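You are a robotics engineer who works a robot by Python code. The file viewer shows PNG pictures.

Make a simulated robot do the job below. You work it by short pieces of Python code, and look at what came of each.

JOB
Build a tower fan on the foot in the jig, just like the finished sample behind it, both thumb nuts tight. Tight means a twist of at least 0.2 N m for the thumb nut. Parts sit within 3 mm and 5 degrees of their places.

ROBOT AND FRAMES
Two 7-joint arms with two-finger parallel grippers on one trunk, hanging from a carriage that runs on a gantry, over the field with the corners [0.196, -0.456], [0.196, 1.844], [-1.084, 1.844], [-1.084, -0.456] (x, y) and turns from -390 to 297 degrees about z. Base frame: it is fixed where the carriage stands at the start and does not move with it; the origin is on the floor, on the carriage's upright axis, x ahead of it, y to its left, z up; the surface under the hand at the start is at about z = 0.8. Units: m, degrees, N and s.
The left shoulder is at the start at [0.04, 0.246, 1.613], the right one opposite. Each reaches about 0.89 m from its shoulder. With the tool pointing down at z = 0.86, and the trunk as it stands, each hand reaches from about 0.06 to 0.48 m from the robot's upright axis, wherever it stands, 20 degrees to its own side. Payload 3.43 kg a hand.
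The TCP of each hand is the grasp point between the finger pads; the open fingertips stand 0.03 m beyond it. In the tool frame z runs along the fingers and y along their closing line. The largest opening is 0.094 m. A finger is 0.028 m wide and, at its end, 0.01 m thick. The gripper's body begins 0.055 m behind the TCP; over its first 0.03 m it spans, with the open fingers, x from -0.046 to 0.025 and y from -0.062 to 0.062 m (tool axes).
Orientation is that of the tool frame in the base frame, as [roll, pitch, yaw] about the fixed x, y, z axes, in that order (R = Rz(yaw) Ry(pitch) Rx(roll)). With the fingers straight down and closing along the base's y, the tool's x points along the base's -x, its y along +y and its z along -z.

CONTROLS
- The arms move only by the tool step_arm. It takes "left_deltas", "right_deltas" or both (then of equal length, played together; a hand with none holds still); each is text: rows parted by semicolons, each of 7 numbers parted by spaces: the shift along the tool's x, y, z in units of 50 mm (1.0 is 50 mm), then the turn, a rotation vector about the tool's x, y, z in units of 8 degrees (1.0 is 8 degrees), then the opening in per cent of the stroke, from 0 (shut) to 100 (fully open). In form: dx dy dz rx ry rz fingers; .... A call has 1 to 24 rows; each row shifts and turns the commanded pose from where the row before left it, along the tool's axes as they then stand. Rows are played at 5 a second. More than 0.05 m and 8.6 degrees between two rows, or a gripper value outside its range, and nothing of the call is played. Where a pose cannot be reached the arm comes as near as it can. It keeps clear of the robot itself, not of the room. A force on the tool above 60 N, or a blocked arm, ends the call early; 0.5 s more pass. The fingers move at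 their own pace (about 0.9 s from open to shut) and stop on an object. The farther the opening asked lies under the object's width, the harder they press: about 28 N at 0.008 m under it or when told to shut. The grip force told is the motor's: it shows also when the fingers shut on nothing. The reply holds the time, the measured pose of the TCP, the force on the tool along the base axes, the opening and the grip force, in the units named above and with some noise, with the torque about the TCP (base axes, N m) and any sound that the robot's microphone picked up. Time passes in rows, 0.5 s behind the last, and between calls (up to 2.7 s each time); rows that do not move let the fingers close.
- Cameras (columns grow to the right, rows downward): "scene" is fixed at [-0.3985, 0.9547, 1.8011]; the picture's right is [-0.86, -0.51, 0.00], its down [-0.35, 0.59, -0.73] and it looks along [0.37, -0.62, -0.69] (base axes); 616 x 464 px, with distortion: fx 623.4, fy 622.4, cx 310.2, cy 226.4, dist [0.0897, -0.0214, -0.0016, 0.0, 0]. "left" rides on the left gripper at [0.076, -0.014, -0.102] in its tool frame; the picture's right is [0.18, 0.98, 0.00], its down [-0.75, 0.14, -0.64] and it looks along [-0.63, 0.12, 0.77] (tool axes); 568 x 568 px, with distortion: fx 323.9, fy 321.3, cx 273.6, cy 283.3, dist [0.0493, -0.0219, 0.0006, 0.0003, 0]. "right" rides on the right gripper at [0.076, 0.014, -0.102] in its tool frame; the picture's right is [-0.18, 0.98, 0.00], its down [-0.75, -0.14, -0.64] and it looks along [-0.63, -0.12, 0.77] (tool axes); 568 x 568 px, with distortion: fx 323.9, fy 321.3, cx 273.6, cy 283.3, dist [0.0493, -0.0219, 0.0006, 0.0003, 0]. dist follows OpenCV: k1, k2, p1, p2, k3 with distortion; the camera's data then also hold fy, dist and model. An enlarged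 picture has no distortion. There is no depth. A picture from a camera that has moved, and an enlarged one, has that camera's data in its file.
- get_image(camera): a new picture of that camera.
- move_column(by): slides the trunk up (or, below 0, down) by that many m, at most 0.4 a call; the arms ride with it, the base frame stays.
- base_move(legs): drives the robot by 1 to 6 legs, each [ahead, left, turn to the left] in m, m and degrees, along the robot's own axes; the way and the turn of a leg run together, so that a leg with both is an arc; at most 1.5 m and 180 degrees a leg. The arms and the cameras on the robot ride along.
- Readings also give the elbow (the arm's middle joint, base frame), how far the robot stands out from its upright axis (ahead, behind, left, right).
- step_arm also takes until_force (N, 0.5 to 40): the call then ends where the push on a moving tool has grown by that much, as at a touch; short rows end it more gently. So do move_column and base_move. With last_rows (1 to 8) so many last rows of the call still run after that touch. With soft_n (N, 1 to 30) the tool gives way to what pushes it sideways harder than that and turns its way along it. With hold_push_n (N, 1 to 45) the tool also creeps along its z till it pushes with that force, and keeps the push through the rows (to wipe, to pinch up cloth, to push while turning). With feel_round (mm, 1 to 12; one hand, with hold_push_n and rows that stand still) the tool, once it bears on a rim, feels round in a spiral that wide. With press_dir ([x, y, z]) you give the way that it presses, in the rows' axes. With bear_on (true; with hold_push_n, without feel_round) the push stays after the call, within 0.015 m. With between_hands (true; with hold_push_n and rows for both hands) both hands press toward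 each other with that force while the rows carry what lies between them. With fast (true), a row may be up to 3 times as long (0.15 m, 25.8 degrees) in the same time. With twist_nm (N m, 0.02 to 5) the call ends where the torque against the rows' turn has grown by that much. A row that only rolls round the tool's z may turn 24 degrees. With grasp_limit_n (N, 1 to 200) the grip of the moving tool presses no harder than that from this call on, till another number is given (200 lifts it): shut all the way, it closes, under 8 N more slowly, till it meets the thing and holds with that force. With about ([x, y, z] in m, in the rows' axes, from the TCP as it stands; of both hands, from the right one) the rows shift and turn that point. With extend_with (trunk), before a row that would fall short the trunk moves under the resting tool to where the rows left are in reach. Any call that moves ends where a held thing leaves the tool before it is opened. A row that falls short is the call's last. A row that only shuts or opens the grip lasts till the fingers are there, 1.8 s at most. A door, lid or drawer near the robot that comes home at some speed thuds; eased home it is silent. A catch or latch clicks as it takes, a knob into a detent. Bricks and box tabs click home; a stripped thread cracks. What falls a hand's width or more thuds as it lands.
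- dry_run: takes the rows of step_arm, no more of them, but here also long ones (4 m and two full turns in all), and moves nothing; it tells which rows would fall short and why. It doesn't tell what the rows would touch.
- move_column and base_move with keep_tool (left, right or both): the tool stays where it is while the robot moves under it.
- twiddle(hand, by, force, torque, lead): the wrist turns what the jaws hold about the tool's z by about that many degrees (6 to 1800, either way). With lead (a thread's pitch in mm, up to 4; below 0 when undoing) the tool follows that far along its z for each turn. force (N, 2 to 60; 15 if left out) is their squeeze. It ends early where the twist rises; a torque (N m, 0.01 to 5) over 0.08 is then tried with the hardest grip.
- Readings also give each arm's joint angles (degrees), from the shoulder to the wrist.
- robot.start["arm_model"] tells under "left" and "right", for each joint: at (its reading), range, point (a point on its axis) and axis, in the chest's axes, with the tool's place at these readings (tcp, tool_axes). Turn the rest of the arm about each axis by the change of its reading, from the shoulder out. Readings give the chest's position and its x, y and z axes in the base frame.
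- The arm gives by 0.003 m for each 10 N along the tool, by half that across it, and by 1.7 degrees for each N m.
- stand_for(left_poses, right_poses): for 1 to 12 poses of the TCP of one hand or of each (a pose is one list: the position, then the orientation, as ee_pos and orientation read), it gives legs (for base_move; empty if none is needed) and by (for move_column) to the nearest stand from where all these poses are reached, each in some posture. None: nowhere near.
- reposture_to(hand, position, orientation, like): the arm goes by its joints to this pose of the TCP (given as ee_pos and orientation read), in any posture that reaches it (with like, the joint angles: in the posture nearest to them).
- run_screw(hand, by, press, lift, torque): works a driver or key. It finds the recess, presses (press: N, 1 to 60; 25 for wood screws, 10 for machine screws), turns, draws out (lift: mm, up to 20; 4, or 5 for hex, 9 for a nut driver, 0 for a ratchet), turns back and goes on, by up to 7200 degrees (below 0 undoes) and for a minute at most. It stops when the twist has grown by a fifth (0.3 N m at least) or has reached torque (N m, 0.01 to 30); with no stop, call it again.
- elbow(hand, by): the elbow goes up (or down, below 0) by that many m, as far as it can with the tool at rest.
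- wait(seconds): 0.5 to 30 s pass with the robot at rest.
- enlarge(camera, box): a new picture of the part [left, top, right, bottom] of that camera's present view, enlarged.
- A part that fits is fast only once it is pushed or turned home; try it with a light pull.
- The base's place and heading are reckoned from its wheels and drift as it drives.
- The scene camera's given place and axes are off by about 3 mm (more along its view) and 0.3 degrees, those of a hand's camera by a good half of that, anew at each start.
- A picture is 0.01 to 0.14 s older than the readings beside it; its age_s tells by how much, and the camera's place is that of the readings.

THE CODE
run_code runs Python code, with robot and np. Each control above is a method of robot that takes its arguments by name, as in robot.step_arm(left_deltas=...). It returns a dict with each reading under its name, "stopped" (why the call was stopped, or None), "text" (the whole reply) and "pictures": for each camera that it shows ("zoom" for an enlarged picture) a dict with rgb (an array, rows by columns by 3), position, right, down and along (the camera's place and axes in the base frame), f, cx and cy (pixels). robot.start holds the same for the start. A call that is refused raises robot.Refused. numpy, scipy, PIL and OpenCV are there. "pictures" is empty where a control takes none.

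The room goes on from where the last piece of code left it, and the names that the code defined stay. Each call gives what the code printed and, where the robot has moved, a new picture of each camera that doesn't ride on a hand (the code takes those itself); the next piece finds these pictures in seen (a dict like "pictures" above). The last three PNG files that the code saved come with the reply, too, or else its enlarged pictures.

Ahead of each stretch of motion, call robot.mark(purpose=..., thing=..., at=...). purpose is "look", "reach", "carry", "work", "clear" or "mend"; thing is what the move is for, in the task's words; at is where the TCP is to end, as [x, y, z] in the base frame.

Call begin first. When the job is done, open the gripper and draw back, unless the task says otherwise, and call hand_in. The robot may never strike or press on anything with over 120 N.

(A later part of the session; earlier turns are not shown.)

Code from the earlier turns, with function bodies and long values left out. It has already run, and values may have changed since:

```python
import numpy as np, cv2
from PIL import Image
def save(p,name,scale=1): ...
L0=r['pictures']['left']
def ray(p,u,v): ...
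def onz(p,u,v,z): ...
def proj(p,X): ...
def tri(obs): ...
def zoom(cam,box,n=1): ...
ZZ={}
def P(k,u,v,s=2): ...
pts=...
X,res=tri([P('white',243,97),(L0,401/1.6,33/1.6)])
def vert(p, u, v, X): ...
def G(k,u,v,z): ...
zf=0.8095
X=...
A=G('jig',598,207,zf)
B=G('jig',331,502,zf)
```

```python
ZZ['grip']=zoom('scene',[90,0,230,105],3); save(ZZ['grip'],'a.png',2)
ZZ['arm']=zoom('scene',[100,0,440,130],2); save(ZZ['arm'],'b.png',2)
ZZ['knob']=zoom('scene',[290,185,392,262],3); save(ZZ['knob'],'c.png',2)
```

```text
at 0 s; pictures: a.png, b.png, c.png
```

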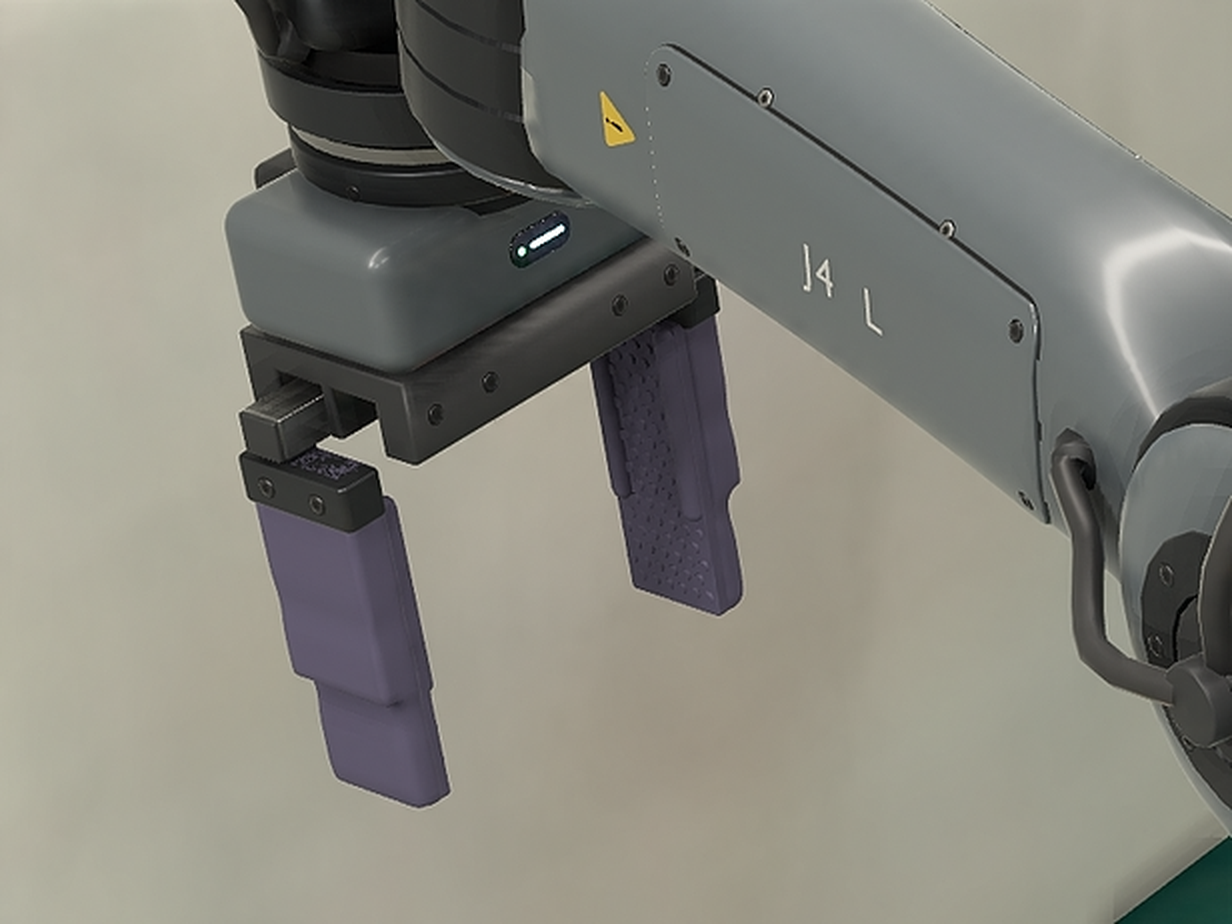

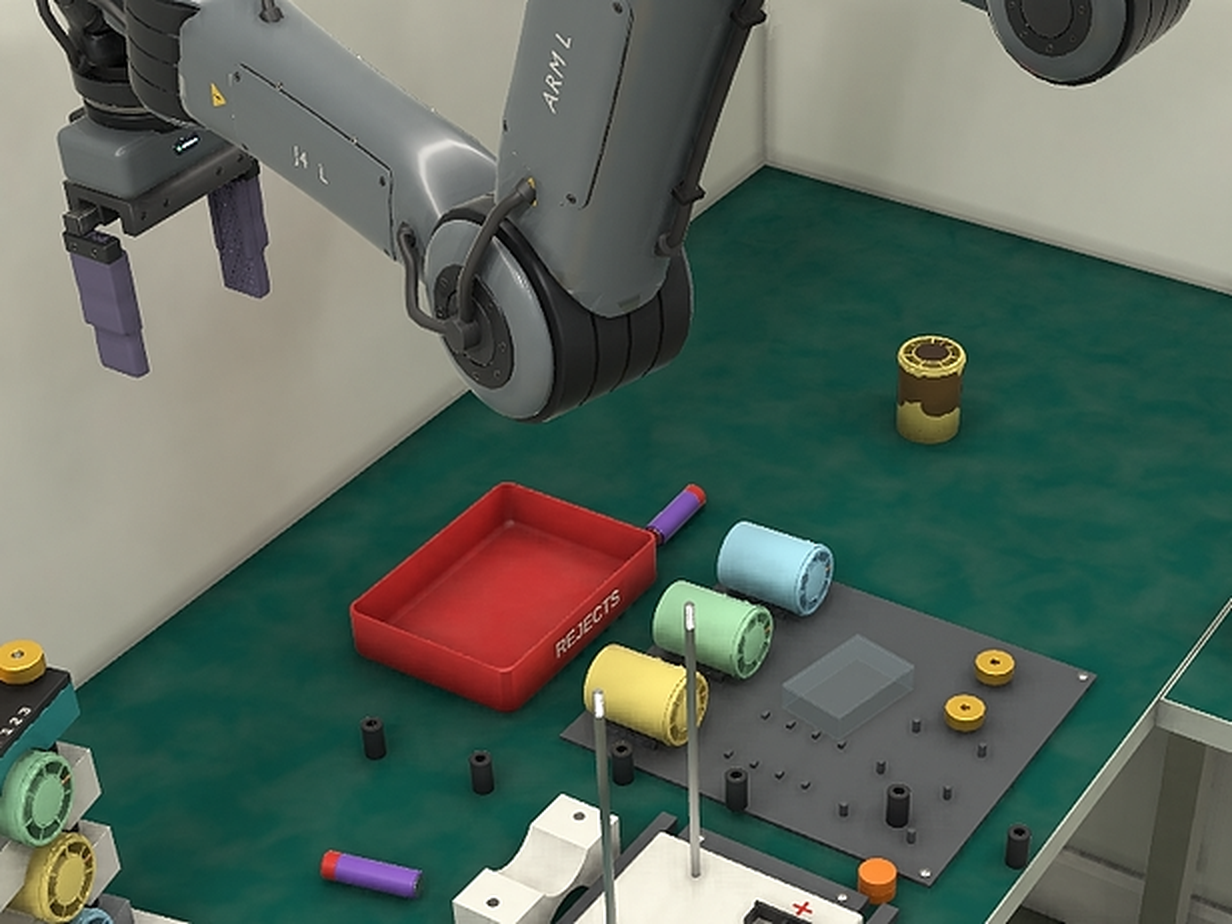

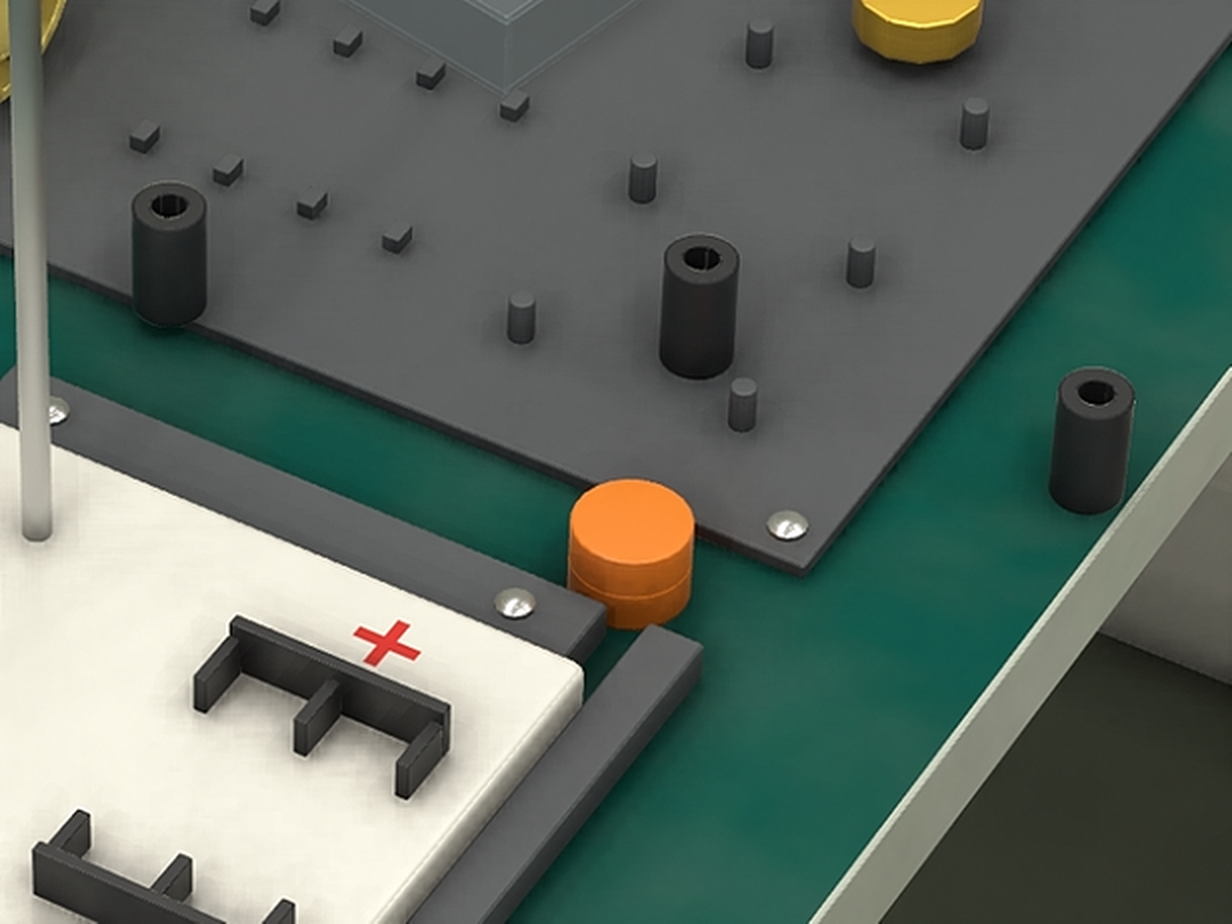

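```python
from scipy.spatial.transform import Rotation as Rot
def Rof(o): return Rot.from_euler('xyz',o,degrees=True).as_matrix()
def overlay(p,segs,name,s=2,dots=()):
    im=np.array(Image.fromarray(p['rgb']).resize((int(p['rgb'].shape[1]*s),int(p['rgb'].shape[0]*s)),Image.LANCZOS))
    for sg in segs:
        col=(255,0,0)
        if isinstance(sg,tuple): sg,col=sg
        q=((proj(p,sg)+.5)*s-.5)
        cv2.polylines(im,[np.round(q*16).astype(np.int32)],False,col,1,cv2.LINE_AA,4)
    for d in dots:
        q=((proj(p,d)+.5)*s-.5)[0]; cv2.circle(im,tuple(int(v) for v in np.round(q*16)),48,(255,255,0),1,cv2.LINE_AA,4)
    Image.fromarray(im).save(name)
def boxsegs(lo,hi,R=np.eye(3),t=np.zeros(3)):
    c=np.array([[x,y,z] for x in(lo[0],hi[0]) for y in(lo[1],hi[1]) for z in(lo[2],hi[2])])@R.T+t
    return [c[[i,j]] for i in range(8) for j in range(i+1,8) if bin(i^j).count('1')==1]
st=robot.start
R=Rof(st['left_orientation']); t=np.array(st['left_ee_pos'])
segs=boxsegs([-.046,-.062,-.085],[.025,.062,-.055],R,t)+[(s,(0,255,0)) for s in boxsegs([-.014,.047,0],[.014,.057,.03],R,t)+boxsegs([-.014,-.057,0],[.014,-.047,.03],R,t)]
overlay(ZZ['grip'],segs,'a.png',2,[R@np.array([.076,-.014,-.102])+t,t,R@np.array([0,0,-.135])+t])
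```

```text
at 0 s; pictures: a.png
```

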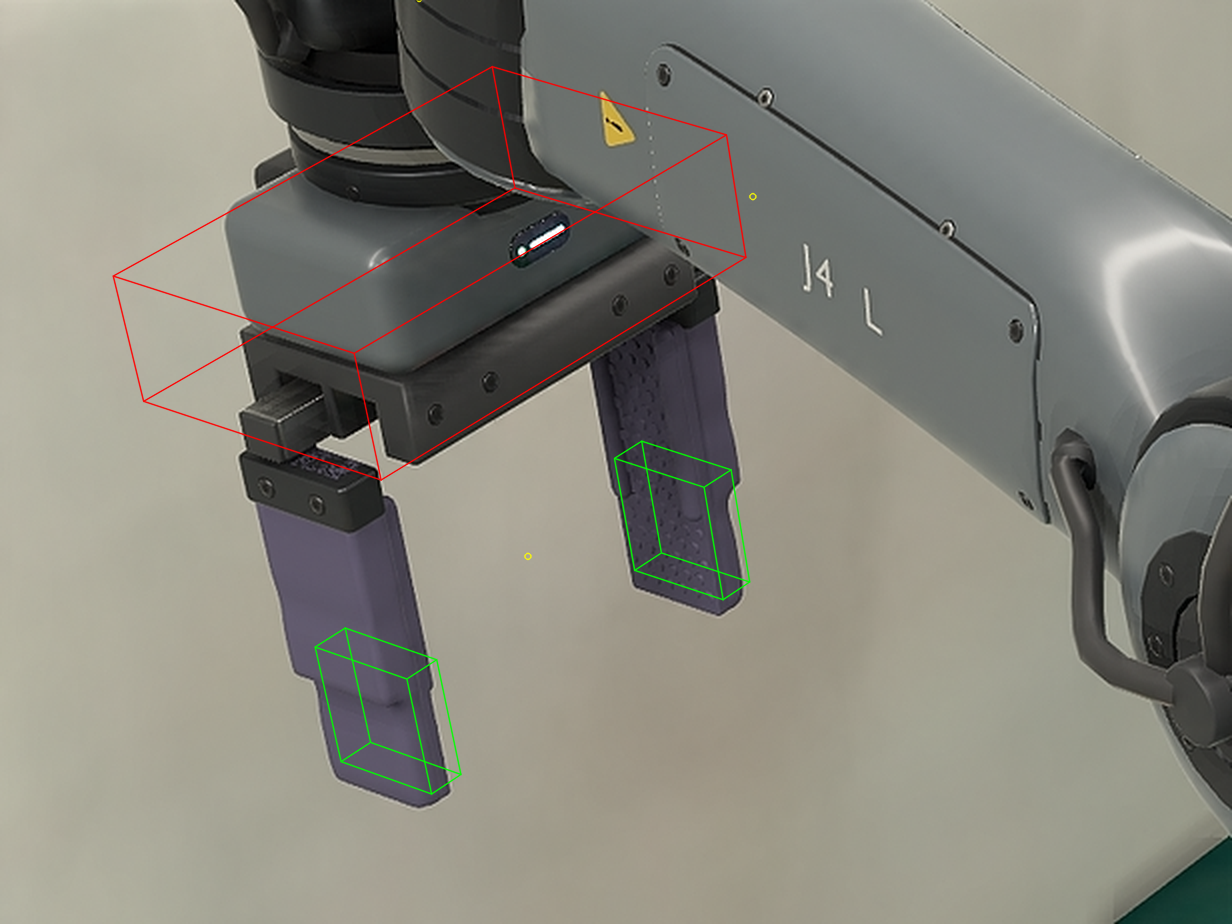

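```python
zt=0.797
def wid(k,px,X):
    p=ZZ[k]; return px/2/p['f']*((X-p['position'])@p['along'])*1000
def rect(k,cs,hs,z,name):
    C=np.array([G(k,*c,z) for c in cs]); H=np.array([G(k,*c,z) for c in hs])
    d=H[1]-H[0]
    print(name,'centre',C.mean(0),'holes',H[0],H[1],'sep',np.linalg.norm(d).round(4),'ang',np.degrees(np.arctan2(d[1],d[0])).round(2),'sides',[round(np.linalg.norm(C[i]-C[(i+1)%4])*1000,1) for i in range(4)])
    return H
Hg=rect('grey',[(55,456),(529,141),(672,255),(198,577)],[(553,229),(175,481)],zt+.020,'grey'); print(wid('grey',41,Hg[0]))
Ht=rect('grey',[(567,516),(730,382),(1183,686),(1021,829)],[(1053,725),(693,479)],zt+.024,'teal'); print(wid('grey',43,Ht[0]))
Ha=rect('plate',[(62,436),(562,51),(723,177),(224,575)],[(593,152),(195,462)],zt+.034,'whiteA'); print(wid('plate',43,Ha[0]))
Hb=rect('white',[(509,681),(866,328),(1051,405),(701,766)],[(922,401),(641,684)],zt+.034,'whiteB')
Hp=rect('plate',[(505,751),(1008,362),(1168,502),(668,902)],[(1038,469),(637,783)],zt+.006,'plate'); print(wid('plate',46,Hp[0]))
print('rod d',wid('jig',31,B),wid('barrels',35,np.r_[B[:2],1.02]))
SP={}
for nm,k,u,v,z in [('S1','white',243,97,0),('S2','white',599,210,0),('S3','white',1062,180,0),('S4','knob',169,205,0),('S5','knob',702,258,0.003),('S6','knob',1096,392,0)]:
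    SP[nm]=G(k,u,v,zt+.0265+z); print(nm,SP[nm],wid(k,74,SP[nm]),wid(k,37,SP[nm]))
print('knob',G('knob',632,520,zt+.018),wid('knob',124,G('knob',632,520,zt+.018)), vert(*P('knob',632,520),G('knob',629,586,zt)))
for z in (0.012,0.015,0.018): print('nuts',z,G('mat',837,231,zt+.003+z),G('mat',740,379,zt+.003+z),wid('mat',131,G('mat',740,379,zt+.003+z)))
X=G('mat',327,489,zt+.003); print('cover',X,vert(*P('mat',328,414),X))
print([G('mat',*q,zt+.025) for q in [(140,305),(388,139),(574,243),(328,414)]])
print('mat',G('mat',1172,274,zt+.003),G('knob',806,570,zt+.003),G('white',861,140,zt+.003))
print('holder top',[G('jig',*q,zf+.011) for q in [(796,293),(1013,383),(818,621),(594,524)]], vert(*P('jig',816,621),G('jig',814,665,zf)))
```

```text
grey centre [0.2476 0.3073 0.817 ] holes [0.2368 0.2627 0.817 ] [0.2589 0.3519 0.817 ] sep 0.0919 ang 76.07 sides [np.float64(116.0), np.float64(43.8), np.float64(115.2), np.float64(43.3)]
8.03798990282715
teal centre [0.1272 0.3106 0.821 ] holes [0.0818 0.318  0.821 ] [0.1728 0.3037 0.821 ] sep 0.0922 ang -8.93 sides [np.float64(43.6), np.float64(116.1), np.float64(43.2), np.float64(115.6)]
7.832585707033676
whiteA centre [0.1633 0.4392 0.831 ] holes [0.1543 0.3941 0.831 ] [0.1724 0.4843 0.831 ] sep 0.0921 ang 78.69 sides [np.float64(116.0), np.float64(43.7), np.float64(115.7), np.float64(43.7)]
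7.819207893886629
whiteB centre [0.2518 0.1391 0.831 ] holes [0.2518 0.0932 0.831 ] [0.2524 0.1851 0.831 ] sep 0.0918 ang 89.64 sides [np.float64(115.8), np.float64(43.5), np.float64(115.6), np.float64(43.7)]
plate centre [0.069  0.4389 0.803 ] holes [0.0582 0.3942 0.803 ] [0.0804 0.4836 0.803 ] sep 0.0922 ang 76.09 sides [np.float64(116.0), np.float64(43.3), np.float64(114.9), np.float64(43.2)]
8.249427519391395
rod d 5.730972112228994 5.775655323244323
S1 [0.4279 0.0812 0.8235] 15.104121240403803 7.552060620201901
S2 [0.3447 0.0726 0.8235] 14.849150879058865 7.424575439529432
S3 [0.2701 0.0171 0.8235] 14.915955583536647 7.457977791768323
S4 [0.1919 0.0005 0.8235] 14.72808791150589 7.364043955752945
S5 [ 0.0918 -0.0369  0.8265] 14.568455846418662 7.284227923209331
S6 [ 0.0092 -0.0447  0.8235] 14.330977637606367 7.165488818803183
knob [0.073 0.025 0.815] 23.784048966380357 (np.float64(0.8145988912336911), np.float64(4.003916553825272e-05))
nuts 0.012 [ 0.1063 -0.2056  0.812 ] [ 0.1014 -0.1508  0.812 ] 27.24412412377892
nuts 0.015 [ 0.1048 -0.202   0.815 ] [ 0.0998 -0.1474  0.815 ] 27.16149105091334
nuts 0.018 [ 0.1033 -0.1985  0.818 ] [ 0.0983 -0.1441  0.818 ] 27.078857978047772
cover [ 0.1643 -0.0883  0.8   ] (np.float64(0.820111725148769), np.float64(0.0002722744703883393))
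[array([ 0.2146, -0.097 ,  0.822 ]), array([ 0.1978, -0.1728,  0.822 ]), array([ 0.1468, -0.1618,  0.822 ]), array([ 0.1635, -0.0862,  0.822 ])]
mat [ 0.0443 -0.2432  0.8   ] [0.0445 0.0059 0.8   ] [0.329  0.0053 0.8   ]
holder top [array([0.1218, 0.092 , 0.8205]), array([0.0748, 0.0918, 0.8205]), array([0.0748, 0.1625, 0.8205]), array([0.1222, 0.1626, 0.8205])] (np.float64(0.8210922333272829), np.float64(0.0003553016357631022))
at 0 s; pictures: none, as the robot has not moved
```

```python
sA=G('stop',593,131,1.0225); sB=G('stop',271,469,1.0225)
sc=(sA+sB)/2; sy=(sB-sA)/np.linalg.norm(sB-sA); sx=np.cross(sy,[0,0,1]); Rs=np.stack([sx,sy,[0,0,1]],1); sc[2]=zf
def inS(X): return Rs.T@(X-sc)*1000
for k,o in pts.items(): print(k,inS(tri(o)[0]).round(1))
for nm,o in [('blue hub',[P('sbot',601,337),P('sL',808,398)]),('yel hub',[P('sbot',532,95),P('sL',1020,455)])]:
    X,res=tri(o); print(nm,inS(X).round(1),res)
def onplane(p,u,v,X0,n):
    o,d=ray(p,u,v); return o+d*((X0-o)@n)/(d@n)
for nm,o in [('blue',P('sbot',601,337)),('yel',P('sbot',532,95)),('green',P('stop',696,613))]:
    print(nm,inS(onplane(*o,sc,sy)).round(1))
print('cover top',[inS(G('sbot',*q,zf+.021)).round(1) for q in [(797,254),(1051,322),(831,624),(568,549)]])
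print('cover bot',[inS(G('sbot',*q,zf)).round(1) for q in [(857,704),(590,630),(1069,404)]])
print('knob top',inS(onplane(*P('stop',436,282),sc,sy)),inS(onplane(*P('stop',436,282),sc,sx)),'knob bot',inS(onplane(*P('stop',459,364),sc,sx)))
JC=np.array([0.1727,0.1278,zf])
print('holder in jig',[(G('jig',*q,zf+.012)-JC).round(4)*1000 for q in [(796,293),(1013,383),(818,621),(594,524)]])
print('walls',[(G('jig',*q,zf+.011)-JC).round(4)*1000 for q in [(756,352),(766,356),(856,396),(866,400),(958,440),(968,444),(641,486),(652,490),(743,531),(754,535),(846,576),(857,580)]])
# overlay barrel models
def circ(c,ax,r,n=48):
    ax=np.array(ax,float); ax/=np.linalg.norm(ax); a=np.cross(ax,[0,0,1.]) if abs(ax[2])<.9 else np.array([1.,0,0]); a/=np.linalg.norm(a); b=np.cross(ax,a)
    th=np.linspace(0,2*np.pi,n+1); return np.array(c)+r*(np.outer(np.cos(th),a)+np.outer(np.sin(th),b))
segs=[]
for nm,q in [('blue',(912,327)),('green',(707,531)),('yel',(487,750))]:
    for zc in (0.8255,):
        X=G('barrels',*q,zc); print(nm,X)
        segs+=[circ(X,[1,0,0],.0245),circ(X+[.007,0,0],[1,0,0],.0255),circ(X+[.066,0,0],[1,0,0],.024)]
overlay(ZZ['barrels'],segs,'a.png')
```

```text
plus [-72.5 -55.4  -0. ]
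rodtop [  0.4 -46.1 213. ]
platetop [-21.5 -58.3 197.4]
tealtop [-21.4 -57.9 191.5]
tealbot [-21.3 -58.1 168. ]
w2top [-21.1 -58.4 141.2]
w2bot [-21.2 -58.5 107.3]
w1top [-20.9 -58.8  80.2]
w1bot [-20.9 -58.7  46.7]
gtop [-21.1 -58.7  20.1]
gbot [-20.8 -58.7  -0.3]
covtop [-48.  -39.4  21.8]
blue hub [-33.2  -0.1  32.9] [np.float64(9.708147359754539e-05), np.float64(9.708147359757388e-05)]
yel hub [-33.3   0.5  93.5] [np.float64(0.00039799725657763206), np.float64(0.0003979972565777552)]
blue [-33.3  -0.   33.1]
yel [-33.4  -0.   93. ]
green [-34.3  -0.  153.8]
cover top [array([-47.1, -40. ,  21. ]), array([-99.6, -40. ,  21. ]), array([-99.8,  38.1,  21. ]), array([-47. ,  37.9,  21. ])]
cover bot [array([-100.5,   37.8,    0. ]), array([-46.8,  38.2,   0. ]), array([-99.7, -39.6,   0. ])]
knob top [ -0.827   -0.     216.0919] [  0.      -0.8722 215.1962] knob bot [ -0.      -0.4177 198.169 ]
holder in jig [array([-51.5, -34.9,  12. ]), array([-98.3, -35.1,  12. ]), array([-98.4,  35.5,  12. ]), array([-51. ,  35.7,  12. ])]
walls [array([-52.7, -18.4,  11. ]), array([-54.8, -18.5,  11. ]), array([-74.6, -18.1,  11. ]), array([-76.7, -18.1,  11. ]), array([-96.6, -17.9,  11. ]), array([-98.7, -17.9,  11. ]), array([-52.7,  22.2,  11. ]), array([-55. ,  22.1,  11. ]), array([-74.7,  22.4,  11. ]), array([-76.9,  22.2,  11. ]), array([-96.5,  22.5,  11. ]), array([-98.7,  22.3,  11. ])]
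blue [ 0.2507 -0.2068  0.8255]
green [ 0.2518 -0.1218  0.8255]
yel [ 0.2529 -0.0364  0.8255]
at 0 s; pictures: a.png
```

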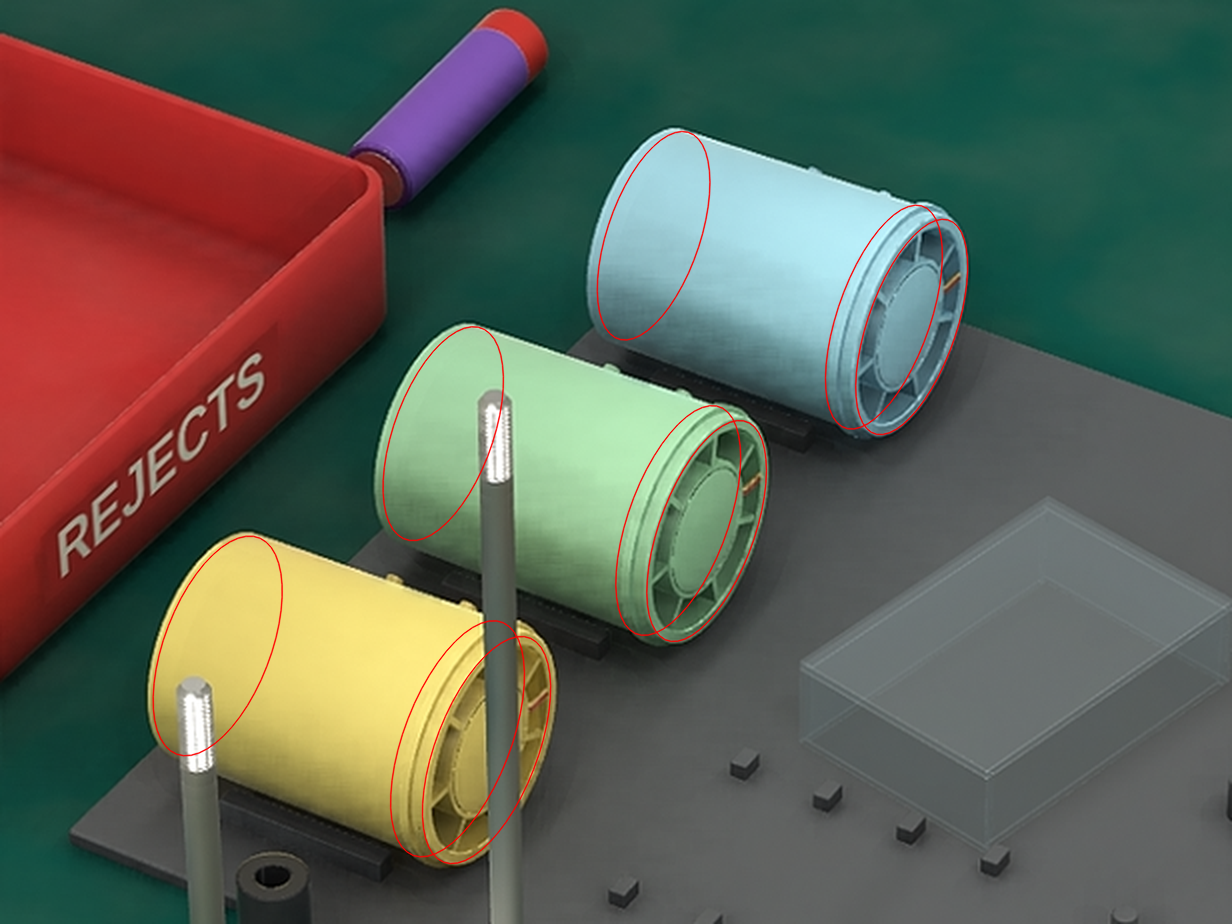

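```python
from scipy.optimize import least_squares
AM=robot.start['arm_model']
def rodr(a,th):
    a=np.array(a,float); a=a/np.linalg.norm(a); K=np.array([[0,-a[2],a[1]],[a[2],0,-a[0]],[-a[1],a[0],0]])
    return np.eye(3)+np.sin(th)*K+(1-np.cos(th))*K@K
def fk(h,q,full=False):
    m=AM[h]; R=np.eye(3); t=np.zeros(3); pts=[]
    for i in range(7):
        p=np.array(m['point'][i]); pts.append(R@p+t)
        Ri=rodr(m['axis'][i],np.radians(q[i]-m['at'][i])); t=t+R@(p-Ri@p); R=R@Ri
    T=R@np.array(m['tcp'])+t; Rt=R@np.array(m['tool_axes']).T
    return (T,Rt,np.array(pts)) if full else (T,Rt)
def ori(phi,th,up=True):
    p,t=np.radians([phi,th]); z=np.array([np.sin(t)*np.cos(p),np.sin(t)*np.sin(p),-np.cos(t)]); x=np.array([np.cos(t)*np.cos(p),np.cos(t)*np.sin(p),np.sin(t)])
    if not up: x=-x
    return np.stack([x,np.cross(z,x),z],1)
def ik(h,pos,R,chest,q0=None,w=0.02):
    m=AM[h]; lo,hi=np.array(m['range']).T; q0=np.array(m['at'] if q0 is None else q0,float)
    def f(q):
        T,Rt=fk(h,q); return np.r_[(T+chest-pos)*1000,np.degrees(Rot.from_matrix(Rt@R.T).as_rotvec())*3,w*(q-q0)*[1,1,1,1,1,1,.2]]
    s=least_squares(f,np.clip(q0,lo+3,hi-3),bounds=(lo+2,hi-2),max_nfev=60)
    return s.x,np.linalg.norm(s.fun[:6])
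for nm,k,a,b in [('b1','white',(102,563),(398,626)),('b2','barrels',(519,40),(378,177))]:
    X=G(k,*a,zt+.009);Y=G(k,*b,zt+.009); print(nm,(X+Y)/2,np.linalg.norm(X-Y),np.degrees(np.arctan2(*(X-Y)[1::-1])))
def lean(R,ax,deg): return rodr(ax,np.radians(deg))@R
TP={'L':[('b1 pick',[.365,.2,.833],ori(200,0)),('b1 place',[.1,.128,.845],lean(ori(90,0),[0,1,0],-15)),
 ('grey pick',[.26,.358,.83],ori(-104,55)),('sad top',[.173,.18,1.07],ori(-90,55)),('sad bot',[.173,.18,.845],ori(-90,55)),
 ('wB pick',[.252,.19,.845],ori(-90,55)),('wA pick',[.173,.49,.845],ori(-101,55)),
 ('S1',[.42,.095,.835],ori(-60,55)),('S3',[.27,.03,.835],ori(-80,55)),('teal pick',[.127,.31,.835],ori(171,0)),('teal place',[.173,.128,1.07],ori(90,0)),('teal place b',[.173,.128,1.07],ori(-90,0)),('plate',[.069,.439,.83],ori(76,0)),('plate b',[.069,.439,.83],ori(256,0))],
 'R':[('b2 pick',[.41,-.26,.833],ori(-90,0)),('b2 place',[.075,.128,.845],lean(ori(-90,0),[0,1,0],-25)),('cover',[.18,-.13,.835],ori(-102,0)),('cover pl',[.098,.128,.845],ori(-90,0)),
 ('bar',[.27,-.207,.84],ori(0,35,False)),('bar top',[.15,.128,1.0],ori(0,35,False)),('bar bot',[.15,.128,.86],ori(0,35,False)),
 ('S4',[.19,-.015,.835],ori(90,55)),('S6',[.009,-.06,.835],ori(90,55)),('sp top',[.173,.066,1.07],ori(90,55)),('sp bot',[.173,.066,.865],ori(90,55)),('nut',[.1,-.2,.835],ori(180,0)),('nut pl',[.173,.082,1.06],ori(180,0))]}
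for chest in ([-.2,.1,1.6137],[-.2,.1,1.50],[-.25,.1,1.45]):
  print('chest',chest)
  for h,k in(('left','L'),('right','R')):
    for nm,p,R in TP[k]:
        q,e=ik(h,np.array(p),R,np.array(chest)); print('  ',k,nm.ljust(13),q.round(0),round(e,1),(fk(h,q,True)[2][3]+chest).round(2))
```

```text
b1 [0.3486 0.1839 0.806 ] 0.061922336807164254 14.383167982559595
b2 [ 0.3978 -0.2488  0.806 ] 0.06324156922565558 -88.5011625490499
chest [-0.2, 0.1, 1.6137]
   L b1 pick       [ 34.  -9. -13.  10.   0. -32.  36.] 85.7 [0.05 0.29 1.35]
   L b1 place      [  2.  -0. -52.  50.  14. -41. -48.] 0.0 [-0.13  0.32  1.28]
   L grey pick     [ 31.   5.  61.  10.   0. -61.  30.] 90.4 [0.02 0.4  1.33]
   L sad top       [  11.  -21.   16.   73.   82. -113.   -7.] 28.6 [-0.07  0.23  1.31]
   L sad bot       [ 25.  -7.  72.  10.  -0. -57.  32.] 26.9 [-0.01  0.34  1.31]
   L wB pick       [ 30.  -7.  69.  10.  -0. -52.  37.] 56.0 [0.02 0.34 1.32]
   L wA pick       [ 26.  16.  66.  10.   0. -71.  22.] 72.9 [-0.01  0.47  1.33]
   L S1            [ 37. -16.  88.  10.  -0. -25.  48.] 127.1 [0.04 0.28 1.35]
   L S3            [ 29. -19.  75.  10.  -0. -34.  42.] 80.2 [0.01 0.26 1.33]
   L teal pick     [ -1.   2. -10.  52.  -2. -51.   3.] 0.0 [-0.13  0.35  1.27]
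   L teal place    [  1.  -1. -32.  92.  -6. -93. -52.] 0.0 [-0.13  0.33  1.28]
   L teal place b  [  1.  -0. -33.  92.  -1. -93. 124.] 0.0 [-0.13  0.33  1.28]
   L plate         [  -9.    7.    7.   57.  -12.  -49. -101.] 0.0 [-0.18  0.39  1.28]
   L plate b       [ -8.   4.  12.  58.  -8. -50.  71.] 0.0 [-0.18  0.38  1.28]
   R b2 pick       [  36.    7.    9.   10.    0.  -31. -101.] 107.0 [ 0.06 -0.19  1.36]
   R b2 place      [ -1. -12. -52.  37.  31. -26. -57.] 0.0 [-0.15 -0.05  1.29]
   R cover         [ 10.  -1.  -2.  39.   1. -49. -77.] 0.0 [-0.07 -0.14  1.28]
   R cover pl      [  9. -15. -36.  31.  10. -47. -58.] 0.0 [-0.08 -0.04  1.3 ]
   R bar           [16.  4. 10. 21. -7. -4. -8.] 0.1 [-0.03 -0.17  1.3 ]
   R bar top       [ -9.  -6. -49.  77.  46. -37.   5.] 0.0 [-0.19 -0.09  1.28]
   R bar bot       [  5. -21. -29.  24.  31.  -4.  16.] 0.1 [-0.11 -0.01  1.31]
   R S4            [ 26.  -4.  72.  10.  -0. -56.  32.] 39.3 [-0.   -0.15  1.31]
   R S6            [ 11.  -8.  80.  28.  -5. -75.  21.] 0.0 [-0.09 -0.13  1.28]
   R sp top        [   8.  -21.    4.   76.   82. -113.    2.] 44.3 [-0.09 -0.03  1.3 ]
   R sp bot        [ 26. -10.  71.  10.  -0. -56.  34.] 15.5 [-0.   -0.12  1.31]
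   R nut           [ -5.  -0.  10.  57.  -1. -52.  -9.] 0.0 [-0.16 -0.15  1.27]
   R nut pl        [  2.  -1. -33.  89.  -5. -91.  38.] 0.0 [-0.12 -0.12  1.28]
chest [-0.2, 0.1, 1.5]
   L b1 pick       [ 42. -11. -12.  10.   0. -50.  36.] 16.7 [0.08 0.28 1.27]
   L b1 place      [ -1.  13. -59.  84.  16. -64. -45.] 0.0 [-0.15  0.4   1.16]
   L grey pick     [ 36.   8.  59.  10.   0. -80.  33.] 26.6 [0.05 0.42 1.24]
   L sad top       [  -5.  -21.   -3.  109.   71. -113.   25.] 40.4 [-0.15  0.22  1.18]
   L sad bot       [ 36. -21.  86.  41.  65. -71. -29.] 0.1 [0.04 0.25 1.24]
   L wB pick       [ 29. -17.  65.  37.  -6. -80.  49.] 0.0 [0.01 0.27 1.21]
   L wA pick       [ 31.  20.  64.  10.   0. -91.  25.] 11.2 [0.01 0.49 1.24]
   L S1            [ 41. -16.  82.  10.  -0. -33.  56.] 47.8 [0.06 0.28 1.25]
   L S3            [ 34. -19.  70.  11.  -1. -49.  50.] 2.4 [0.03 0.27 1.23]
   L teal pick     [-13.   2.  -7.  86.  -1. -73.  -0.] 0.0 [-0.21  0.35  1.16]
   L teal place    [   1.   -3.  -31.  107.   -6. -110.  -54.] 0.0 [-0.12  0.31  1.16]
   L teal place b  [   2.   -2.  -32.  107.   -3. -110.  125.] 0.0 [-0.12  0.32  1.16]
   L plate         [-20.   2.  16.  89. -21. -69. -99.] 0.1 [-0.25  0.37  1.17]
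   L plate b       [-18.  -6.  20.  90.  -2. -70.  57.] 0.0 [-0.24  0.32  1.17]
   R b2 pick       [  43.    8.    8.   10.    0.  -47. -101.] 38.5 [ 0.09 -0.2   1.28]
   R b2 place      [  1.   7. -74.  76.  41. -56. -53.] 0.0 [-0.15 -0.15  1.16]
   R cover         [ -5.   0.  -3.  78.  -1. -73. -75.] 0.0 [-0.16 -0.15  1.16]
   R cover pl      [ -0.  -1. -46.  74.   4. -74. -47.] 0.0 [-0.14 -0.12  1.16]
   R bar           [ -4.  -1.  13.  73.  -9. -33.  -6.] 0.0 [-0.16 -0.15  1.16]
   R bar top       [ 38.  19. -96. 103.  -9. -84. 104.] 0.0 [ 0.04 -0.22  1.24]
   R bar bot       [-10.  -9. -44.  71.  42. -31.   5.] 0.0 [-0.2  -0.07  1.17]
   R S4            [ 28. -21.  70.  46.  35. -85.   5.] 0.1 [ 0.   -0.05  1.22]
   R S6            [   8.  -21.   56.   61.   80. -104.  -45.] 0.0 [-0.1  -0.05  1.18]
   R sp top        [  -3.  -21.   -9.  106.   79. -113.   23.] 32.7 [-0.15 -0.02  1.18]
   R sp bot        [ 49. -21. 119.  45.  72. -44. -51.] 0.1 [ 0.07 -0.05  1.27]
   R nut           [-16.  -3.  11.  89.   0. -72. -12.] 0.0 [-0.23 -0.13  1.17]
   R nut pl        [   1.   -4.  -31.  105.  -10. -109.   40.] 0.0 [-0.12 -0.1   1.16]
chest [-0.25, 0.1, 1.45]
   L b1 pick       [ 47. -11. -10.  10.   0. -54.  34.] 21.3 [0.06 0.28 1.25]
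   L b1 place      [  3.  13. -54.  89.   6. -72. -41.] 0.0 [-0.17  0.4   1.12]
   L grey pick     [ 42.   8.  57.  10.   0. -84.  38.] 24.1 [0.02 0.42 1.21]
   L sad top       [   2.  -21.   -4.  110.   65. -113.   36.] 47.2 [-0.17  0.22  1.14]
   L sad bot       [ 43. -21.  85.  41.  75. -70. -33.] 0.1 [0.01 0.25 1.21]
   L wB pick       [ 33. -19.  63.  41.  -3. -85.  51.] 0.0 [-0.02  0.26  1.18]
   L wA pick       [ 37.  20.  62.  10.   0. -95.  29.] 4.9 [-0.01  0.49  1.21]
   L S1            [ 46. -15.  76.  10.  -0. -34.  65.] 47.2 [0.04 0.29 1.22]
   L S3            [ 35. -21.  55.  20. -14. -54.  74.] 0.1 [-0.01  0.25  1.19]
   L teal pick     [ -8.   1.  -6.  89.   0. -81.  -3.] 0.0 [-0.22  0.35  1.11]
   L teal place    [   9.   -5.  -29.  106.   -0. -113.  -60.] 11.1 [-0.13  0.3   1.12]
   L teal place b  [   9.   -5.  -29.  106.   -0. -113.  120.] 11.1 [-0.13  0.3   1.12]
   L plate         [ -14.   -4.   18.   95.   -3.  -80. -120.] 0.0 [-0.26  0.33  1.11]
   L plate b       [-14.  -5.  18.  95.   4. -80.  53.] 0.0 [-0.26  0.32  1.11]
   R b2 pick       [  49.    8.    7.   10.    0.  -50. -100.] 44.6 [ 0.06 -0.2   1.25]
   R b2 place      [  8.  10. -75.  84.  36. -66. -49.] 0.0 [-0.15 -0.17  1.12]
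   R cover         [  1.   0.  -2.  80.  -1. -81. -74.] 0.0 [-0.17 -0.15  1.11]
   R cover pl      [  4.  -3. -41.  78.  -2. -82. -46.] 0.0 [-0.16 -0.11  1.11]
   R bar           [  1.  -2.  13.  76.  -8. -42.  -6.] 0.0 [-0.18 -0.14  1.11]
   R bar top       [ 32.  19. -79. 105. -12. -86.  92.] 0.0 [-0.03 -0.23  1.17]
   R bar bot       [  5.   2. -63.  77.  44. -52.  22.] 0.0 [-0.17 -0.13  1.11]
   R S4            [ 33. -21.  64.  47.  49. -88.  -1.] 0.1 [-0.02 -0.05  1.18]
   R S6            [   4.  -21.   39.   71.   78. -113.  -28.] 11.2 [-0.16 -0.04  1.13]
   R sp top        [   3.  -21.  -10.  106.   73. -113.   34.] 38.8 [-0.16 -0.02  1.14]
   R sp bot        [ 57. -21. 123.  48.  77. -39. -52.] 0.1 [ 0.05 -0.05  1.26]
   R nut           [-11.  -2.  10.  93.   2. -81. -11.] 0.0 [-0.25 -0.14  1.11]
   R nut pl        [  10.   -6.  -30.  103.   -0. -113.   31.] 5.8 [-0.12 -0.09  1.12]
at 0 s; pictures: none, as the robot has not moved
```

```python
def brodr(a,th):
    a=np.array(a,float); a/=np.linalg.norm(a); K=np.array([[0,-a[2],a[1]],[a[2],0,-a[0]],[-a[1],a[0],0]])
    return np.eye(3)+np.sin(th)[:,None,None]*K+(1-np.cos(th))[:,None,None]*(K@K)
def bfk(h,Q):
    m=AM[h]; n=len(Q); R=np.tile(np.eye(3),(n,1,1)); t=np.zeros((n,3)); Pp=[];Ax=[]
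    for i in range(7):
        p=np.array(m['point'][i]); Pp.append(R@p+t); Ax.append(R@np.array(m['axis'][i]))
        Ri=brodr(m['axis'][i],np.radians(Q[:,i]-m['at'][i])); t=t+np.einsum('nij,nj->ni',R,p-Ri@p); R=R@Ri
    return R@np.array(m['tcp'])+t,R@np.array(m['tool_axes']).T,np.stack(Pp,1),np.stack(Ax,1)
def bik(h,pos,Rg,Q0,it=80,marg=4):
    lo,hi=np.array(AM[h]['range']).T; lo=lo+marg; hi=hi-marg; Q=np.clip(np.array(Q0,float),lo,hi); W=.25
    for k in range(it):
        T,R,Pp,Ax=bfk(h,Q); e=np.c_[pos-T,W*Rot.from_matrix(Rg@R.transpose(0,2,1)).as_rotvec()]
        J=np.concatenate([np.cross(Ax,T[:,None]-Pp),W*Ax],2).transpose(0,2,1)
        for rep in range(2):
            dq=np.einsum('nji,nj->ni',J,np.linalg.solve(J@J.transpose(0,2,1)+4e-4*np.eye(6),e[...,None])[...,0])
            blk=((Q<=lo+1e-6)&(dq<0))|((Q>=hi-1e-6)&(dq>0))
            if rep==0: J=J*(~blk)[:,None,:]
        dq=np.degrees(dq); dq*=np.minimum(1,15/np.maximum(1e-9,np.abs(dq).max(1)))[:,None]; Q=np.clip(Q+dq,lo,hi)
    T,R,Pp,Ax=bfk(h,Q); e=np.c_[pos-T,W*Rot.from_matrix(Rg@R.transpose(0,2,1)).as_rotvec()]
    return Q,np.linalg.norm(e,axis=1)*1000
import time,itertools
t0=time.time()
xs=[.15,.25,.35,.45]; ys=[-.2,-.1,0,.1,.2,.3]; dzs=[-.74,-.68,-.62,-.56,-.5,-.44,-.38]
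seeds=[[0,0,-20,80,0,-70,0],[10,0,30,70,30,-70,0],[0,0,-20,80,0,-70,120],[0,0,-20,80,0,-70,-120]]
for phi in (-90,-60,-30,30,60,90):
    G_=list(itertools.product(xs,ys,dzs)); pos=np.array(G_); Rg=np.tile(ori(phi,50),(len(pos),1,1)); best=np.full(len(pos),1e9)
    for s in seeds:
        Q,e=bik('left',pos,Rg,np.tile(s,(len(pos),1)),60); best=np.minimum(best,e)
    ok=(best<1.5).reshape(len(xs),len(ys),len(dzs)); print('phi',phi,' y:',ys)
    for i,x in enumerate(xs): print('  x',x,' '.join(''.join('#' if v else '.' for v in ok[i,j]) for j in range(len(ys))))
print(time.time()-t0)
```

```text
phi -90  y: [-0.2, -0.1, 0, 0.1, 0.2, 0.3]
  x 0.15 ####### ####### ####### ######. ####### ######.
  x 0.25 .###### ####### ####### ####### ####### #######
  x 0.35 ..##### .###### ####### ####### ####### .######
  x 0.45 ...#### ..##### .###### .###### .###### ..####.
phi -60  y: [-0.2, -0.1, 0, 0.1, 0.2, 0.3]
  x 0.15 ####### ####### ######. ######. ######. #####..
  x 0.25 .###### ####### ####### ####### ####### #######
  x 0.35 .###### ####### ####### ####### ####### #######
  x 0.45 ..##### .###### .###### ####### .###### .######
phi -30  y: [-0.2, -0.1, 0, 0.1, 0.2, 0.3]
  x 0.15 .###### ####### ####### #####.. ######. ######.
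  x 0.25 .###### ####### ####### ######. ######. #######
  x 0.35 ..##### .###### ####### ####### ####### #######
  x 0.45 ..##### .###### ####### ####### ####### #######
phi 30  y: [-0.2, -0.1, 0, 0.1, 0.2, 0.3]
  x 0.15 ....... ..#.... ###...# ####..# ####... ######.
  x 0.25 ....... ..##... ####... ####### ####### ######.
  x 0.35 ....... ..###.. .####.. ####### ####### #######
  x 0.45 ....... ...#### .###### .###### ####### #######
phi 60  y: [-0.2, -0.1, 0, 0.1, 0.2, 0.3]
  x 0.15 ....... ....... .#..... ##..... ###.... ####...
  x 0.25 ....... ....... .##.... ###.... ###.... #######
  x 0.35 ....... ....... ..##... .###... ####... ######.
  x 0.45 ....... ....... ...##.. ..###.. .####.. .######
phi 90  y: [-0.2, -0.1, 0, 0.1, 0.2, 0.3]
  x 0.15 ....... ....... .#..... ##..... ##..... ###....
  x 0.25 ....... ....... ..#.... .#..... ##..... ###....
  x 0.35 ....... ....... ....... .##.... .##.... ####...
  x 0.45 ....... ....... ....... ...#... ..##... .###...
3.240882635116577
at 0 s; pictures: none, as the robot has not moved
```

```python
seedsL=[[0,0,-20,80,0,-70,0],[10,40,-30,90,30,-70,30],[20,60,-60,90,0,-60,60],[0,0,-20,80,0,-70,120],[0,0,-20,80,0,-70,-120],[-10,50,0,100,-40,-70,60]]
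def solve_all(h,poses,chest,marg=8):
    pos=np.array([p for _,p,_ in poses])-chest; Rg=np.array([R for _,_,R in poses]); n=len(pos); best=np.full(n,1e9); bq=np.zeros((n,7))
    for s in seedsL:
        s=np.array(s,float)
        if h=='right': s=s*[1,1,1,1,-1,1,1]
        Q,e=bik(h,pos,Rg,np.tile(s,(n,1)),60,marg); m=e<best-.3; best[m]=e[m]; bq[m]=Q[m]
    return bq,best
TP['L'][0]=('b1 pick',[.349,.184,.833],ori(194,0)); TP['R'][0]=('b2 pick',[.398,-.249,.833],ori(-90,0))
for cx in (0,-.06,-.12):
  for cy in (0.0,.06,.12):
    for cz in (1.6137,1.55,1.50,1.45):
        bad=[]
        for h,k in(('left','L'),('right','R')):
            q,e=solve_all(h,TP[k],np.array([cx,cy,cz])); bad+=[f'{k}:{TP[k][i][0]}({e[i]:.0f})' for i in range(len(e)) if e[i]>1.5]
        print(cx,cy,cz,bad)
```

```text
0 0.0 1.6137 ['L:grey pick(58)', 'L:wA pick(69)', 'L:S1(29)', 'R:b2 place(20)', 'R:cover pl(4)', 'R:bar bot(23)']
0 0.0 1.55 ['L:grey pick(8)', 'L:wA pick(25)']
0 0.0 1.5 ['L:teal place(10)', 'L:teal place b(12)', 'R:nut pl(8)']
0 0.0 1.45 ['L:teal place(43)', 'L:teal place b(57)', 'R:bar top(10)', 'R:nut pl(37)']
0 0.06 1.6137 ['L:grey pick(39)', 'L:wA pick(45)', 'L:S1(33)', 'L:S3(7)']
0 0.06 1.55 []
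0 0.06 1.5 ['R:nut pl(6)']
0 0.06 1.45 ['L:sad top(23)', 'L:teal place(15)', 'L:teal place b(40)', 'R:nut pl(33)']
0 0.12 1.6137 ['L:grey pick(27)', 'L:wA pick(25)', 'L:S1(48)', 'L:S3(30)']
0 0.12 1.55 []
0 0.12 1.5 ['L:teal place(8)', 'L:teal place b(8)']
0 0.12 1.45 ['L:sad top(5)', 'L:teal place(35)', 'L:teal place b(35)', 'R:sp top(5)', 'R:nut pl(26)']
-0.06 0.0 1.6137 ['L:grey pick(71)', 'L:wB pick(15)', 'L:wA pick(81)', 'L:S1(53)', 'L:S3(17)', 'R:b2 pick(19)', 'R:b2 place(17)', 'R:cover pl(11)', 'R:bar bot(22)', 'R:S4(3)']
-0.06 0.0 1.55 ['L:grey pick(28)', 'L:wA pick(38)', 'L:S1(3)']
-0.06 0.0 1.5 ['L:wA pick(6)', 'R:nut pl(8)']
-0.06 0.0 1.45 ['L:teal place(12)', 'L:teal place b(39)', 'R:nut pl(37)']
-0.06 0.06 1.6137 ['L:b1 pick(4)', 'L:grey pick(57)', 'L:wB pick(10)', 'L:wA pick(58)', 'L:S1(57)', 'L:S3(24)', 'R:b2 pick(22)']
-0.06 0.06 1.55 ['L:grey pick(12)', 'L:wA pick(14)', 'L:S1(7)']
-0.06 0.06 1.5 ['L:teal place b(6)', 'R:nut pl(8)']
-0.06 0.06 1.45 ['L:teal place b(34)', 'R:nut pl(36)']
-0.06 0.12 1.6137 ['L:b1 pick(16)', 'L:grey pick(47)', 'L:wB pick(9)', 'L:wA pick(37)', 'L:S1(71)', 'L:S3(36)', 'R:b2 pick(29)']
-0.06 0.12 1.55 ['L:S1(15)']
-0.06 0.12 1.5 ['L:teal place(12)', 'L:teal place b(12)', 'R:nut pl(4)']
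-0.06 0.12 1.45 ['L:teal place(39)', 'L:teal place b(39)', 'R:nut pl(31)']
-0.12 0.0 1.6137 ['L:b1 pick(28)', 'L:grey pick(93)', 'L:sad bot(8)', 'L:wB pick(36)', 'L:wA pick(95)', 'L:S1(80)', 'L:S3(38)', 'R:b2 pick(52)', 'R:b2 place(19)', 'R:cover pl(21)', 'R:bar bot(26)', 'R:S4(20)', 'R:sp bot(2)']
-0.12 0.0 1.55 ['L:grey pick(51)', 'L:wA pick(55)', 'L:S1(32)', 'R:b2 pick(8)']
-0.12 0.0 1.5 ['L:grey pick(18)', 'L:wA pick(23)', 'L:teal place b(9)', 'R:nut pl(6)']
-0.12 0.0 1.45 ['L:teal place b(36)', 'R:nut pl(35)']
-0.12 0.06 1.6137 ['L:b1 pick(34)', 'L:grey pick(81)', 'L:sad bot(4)', 'L:wB pick(31)', 'L:wA pick(74)', 'L:S1(85)', 'L:S3(46)', 'R:b2 pick(55)', 'R:S4(17)']
-0.12 0.06 1.55 ['L:grey pick(36)', 'L:wA pick(31)', 'L:S1(36)', 'R:b2 pick(10)']
-0.12 0.06 1.5 ['L:grey pick(3)', 'L:teal place b(12)', 'R:nut pl(8)']
-0.12 0.06 1.45 ['L:teal place b(40)', 'R:nut pl(37)']
-0.12 0.12 1.6137 ['L:b1 pick(46)', 'L:grey pick(68)', 'L:sad bot(4)', 'L:wB pick(31)', 'L:wA pick(54)', 'L:S1(96)', 'L:S3(65)', 'R:b2 pick(61)', 'R:S4(17)']
-0.12 0.12 1.55 ['L:grey pick(24)', 'L:wA pick(10)', 'L:S1(53)', 'L:S3(7)', 'R:b2 pick(17)']
-0.12 0.12 1.5 ['L:S1(8)', 'L:teal place(14)', 'L:teal place b(14)', 'R:nut pl(8)']
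-0.12 0.12 1.45 ['L:teal place b(42)', 'R:nut pl(36)']
at 0 s; pictures: none, as the robot has not moved
```

```python
ST=dict(robot.start)
def meas(h,s=None):
    s=s or ST; return np.array(s[h+'_ee_pos'],float),Rof(s[h+'_orientation'])
R0_=np.diag([-1.,1,-1])
CMD={'left':[np.array([.4947,.1108,1.1512]),R0_.copy(),100.],'right':[np.array([.4678,-.2871,1.1285]),R0_.copy(),100.]}
def pct(w): return float(np.clip(w/.094*100,0,100))
def rv(R): return Rot.from_matrix(R).as_rotvec()
def ex(v): return Rot.from_rotvec(v).as_matrix()
def interp(a,b,t): return (a[0]+(b[0]-a[0])*t,a[1]@ex(rv(a[1].T@b[1])*t),a[2]+(b[2]-a[2])*t)
def plan(start,wps,v=.036,w=7.,blend=.04,acc=2.5,vend=False):
    # wps: list of (pos,R,open%[,blend]); gives poses, one a row
    W=[tuple(start)]; B=[0]
    for x in wps:
        W.append((np.array(x[0],float),W[-1][1] if x[1] is None else x[1],W[-1][2] if x[2] is None else float(x[2]))); B.append(x[3] if len(x)>3 else blend)
    def dist(a,b): return max(np.linalg.norm(a[0]-b[0])/v,np.degrees(np.linalg.norm(rv(a[1].T@b[1])))/w,1e-6)
    D=[W[0]]; cur=W[0]
    for i in range(1,len(W)):
        if i<len(W)-1 and B[i]>0:
            f1=min(.5 if i>1 else .9,B[i]/v/dist(W[i-1],W[i])); f2=min(.5 if i<len(W)-2 else .9,B[i]/v/dist(W[i],W[i+1]))
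            a=interp(W[i],W[i-1],f1); b=interp(W[i],W[i+1],f2)
            D+=[interp(cur,a,t) for t in np.linspace(0,1,12)[1:]]
            D+=[interp(interp(a,W[i],t),interp(W[i],b,t),t) for t in np.linspace(0,1,12)[1:]]; cur=b
        else:
            D+=[interp(cur,W[i],t) for t in np.linspace(0,1,12)[1:]]; cur=W[i]
    s=np.r_[0,np.cumsum([dist(D[i],D[i+1]) for i in range(len(D)-1)])]; S=s[-1]
    n=int(np.ceil(S+acc)) if S>acc else max(1,int(np.ceil(2*np.sqrt(S*acc))))
    tt=np.linspace(0,n,n*20+1); vel=np.minimum(1,np.minimum(tt,n-tt)/acc); ss=np.r_[0,np.cumsum((vel[1:]+vel[:-1])/2)]; ss=ss/ss[-1]*S
    out=[]
    for k in range(1,n+1):
        x=ss[k*20]; i=min(len(D)-2,np.searchsorted(s,x,'right')-1); out.append(interp(D[i],D[i+1],(x-s[i])/(s[i+1]-s[i])))
    return out
def torows(start,poses):
    p,R=start[0],start[1]; rows=[]
    for q in poses:
        d=R.T@(q[0]-p)/.05; r=np.degrees(rv(R.T@q[1]))/8; rows.append(' '.join(f'{x:.5f}' for x in np.r_[d,r])+f' {np.clip(q[2],0,100):.2f}'); p,R=q[0],q[1]
    return '; '.join(rows)
def show(h):
    p,R=meas(h); c=CMD[h]
    print(h,'t',ST['time_s'],'pos',p,'err mm',((p-c[0])*1000).round(1),'deg',np.degrees(rv(R@c[1].T)).round(2),'F',ST[h+'_ft_force'],'M',ST[h+'_moment'],'open',ST[h+'_opening'],'grip',ST[h+'_grasp_force'],'q',ST[h+'_joint angles'],'chest z',ST['chest position'][2])
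LOG=[]
def upd(r):
    for k,v in r.items():
        if k not in('pictures',): ST[k]=v
    LOG.append(r['text'])
    ext=[l for l in r['text'].split('\n') if not any(l.startswith(x) for x in('time_s','left_','right_','trunk travel','robot x','stands out','chest'))]
    if ext: print('>>',' | '.join(ext))
def play(h,poses,quiet=False,**kw):
    while poses:
        n=len(poses) if len(poses)<=24 else (24 if len(poses)>48 else (len(poses)+1)//2); ch,poses=poses[:n],poses[n:]
        r=robot.step_arm(**{h+'_deltas':torows(CMD[h],ch)},**kw); upd(r)
        if r['stopped']:
            p,R=meas(h); CMD[h]=[p,ch[-1][1] if np.linalg.norm(rv(ch[-1][1].T@CMD[h][1]))<1e-3 else R,ch[-1][2]]; print('STOPPED',r['stopped']); show(h); return r
        CMD[h]=list(ch[-1])
    if not quiet: show(h)
    return r
def dry(h,poses,start=None):
    k=max(1,int(np.ceil(len(poses)/24))); ps=poses[::-1][::k][::-1]
    r=robot.dry_run(**{h+'_deltas':torows(CMD[h],ps)}); return r['text']
def mark(purpose,thing,at): robot.mark(purpose=purpose,thing=thing,at=[round(float(x),4) for x in at])
mark('reach','first battery',[.494,.191,1.072])
old={h:meas(h) for h in CMD}
r=robot.base_move(legs=[[0,.08,0]]); upd(r)
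r=robot.move_column(by=-.078); upd(r); print(r['text'])
```

```text
time_s: 2.8
left_ee_pos: [0.4947, 0.1879, 1.0717]
left_orientation: [-179.9, -0.1, 180.0]
left_ft_force: [-0.3, 0.4, 0.9]
left_moment: [-0.02, 0.03, 0.03]
left_opening: 0.0939
left_grasp_force: 0.0
left_joint angles: [13.9, -4.1, -16.1, 88.0, 0.0, -102.5, 16.6]
left_elbow: [0.1506, 0.2919, 1.2174]
right_ee_pos: [0.468, -0.2086, 1.0515]
right_orientation: [-180.0, 0.1, -180.0]
right_ft_force: [-0.2, -0.3, -0.1]
right_moment: [0.04, -0.01, 0.0]
right_opening: 0.0939
right_grasp_force: 0.1
right_joint angles: [6.4, 0.9, 4.8, 94.6, 1.9, -101.1, -6.7]
right_elbow: [0.1094, -0.1755, 1.2013]
trunk travel left (down, up): [-0.688, 0.093]
robot x, y, heading: [-0.0004, 0.0766, -0.3]
stands out: [0.543, 0.094, 0.307, 0.349]
chest position: [-0.0008, 0.0788, 1.5349]
chest axes: [[1.0, 0.0001, 0.0001], [-0.0001, 1.0, 0.0], [-0.0001, 0.0, 1.0]]
at 3 s; pictures: scene
```

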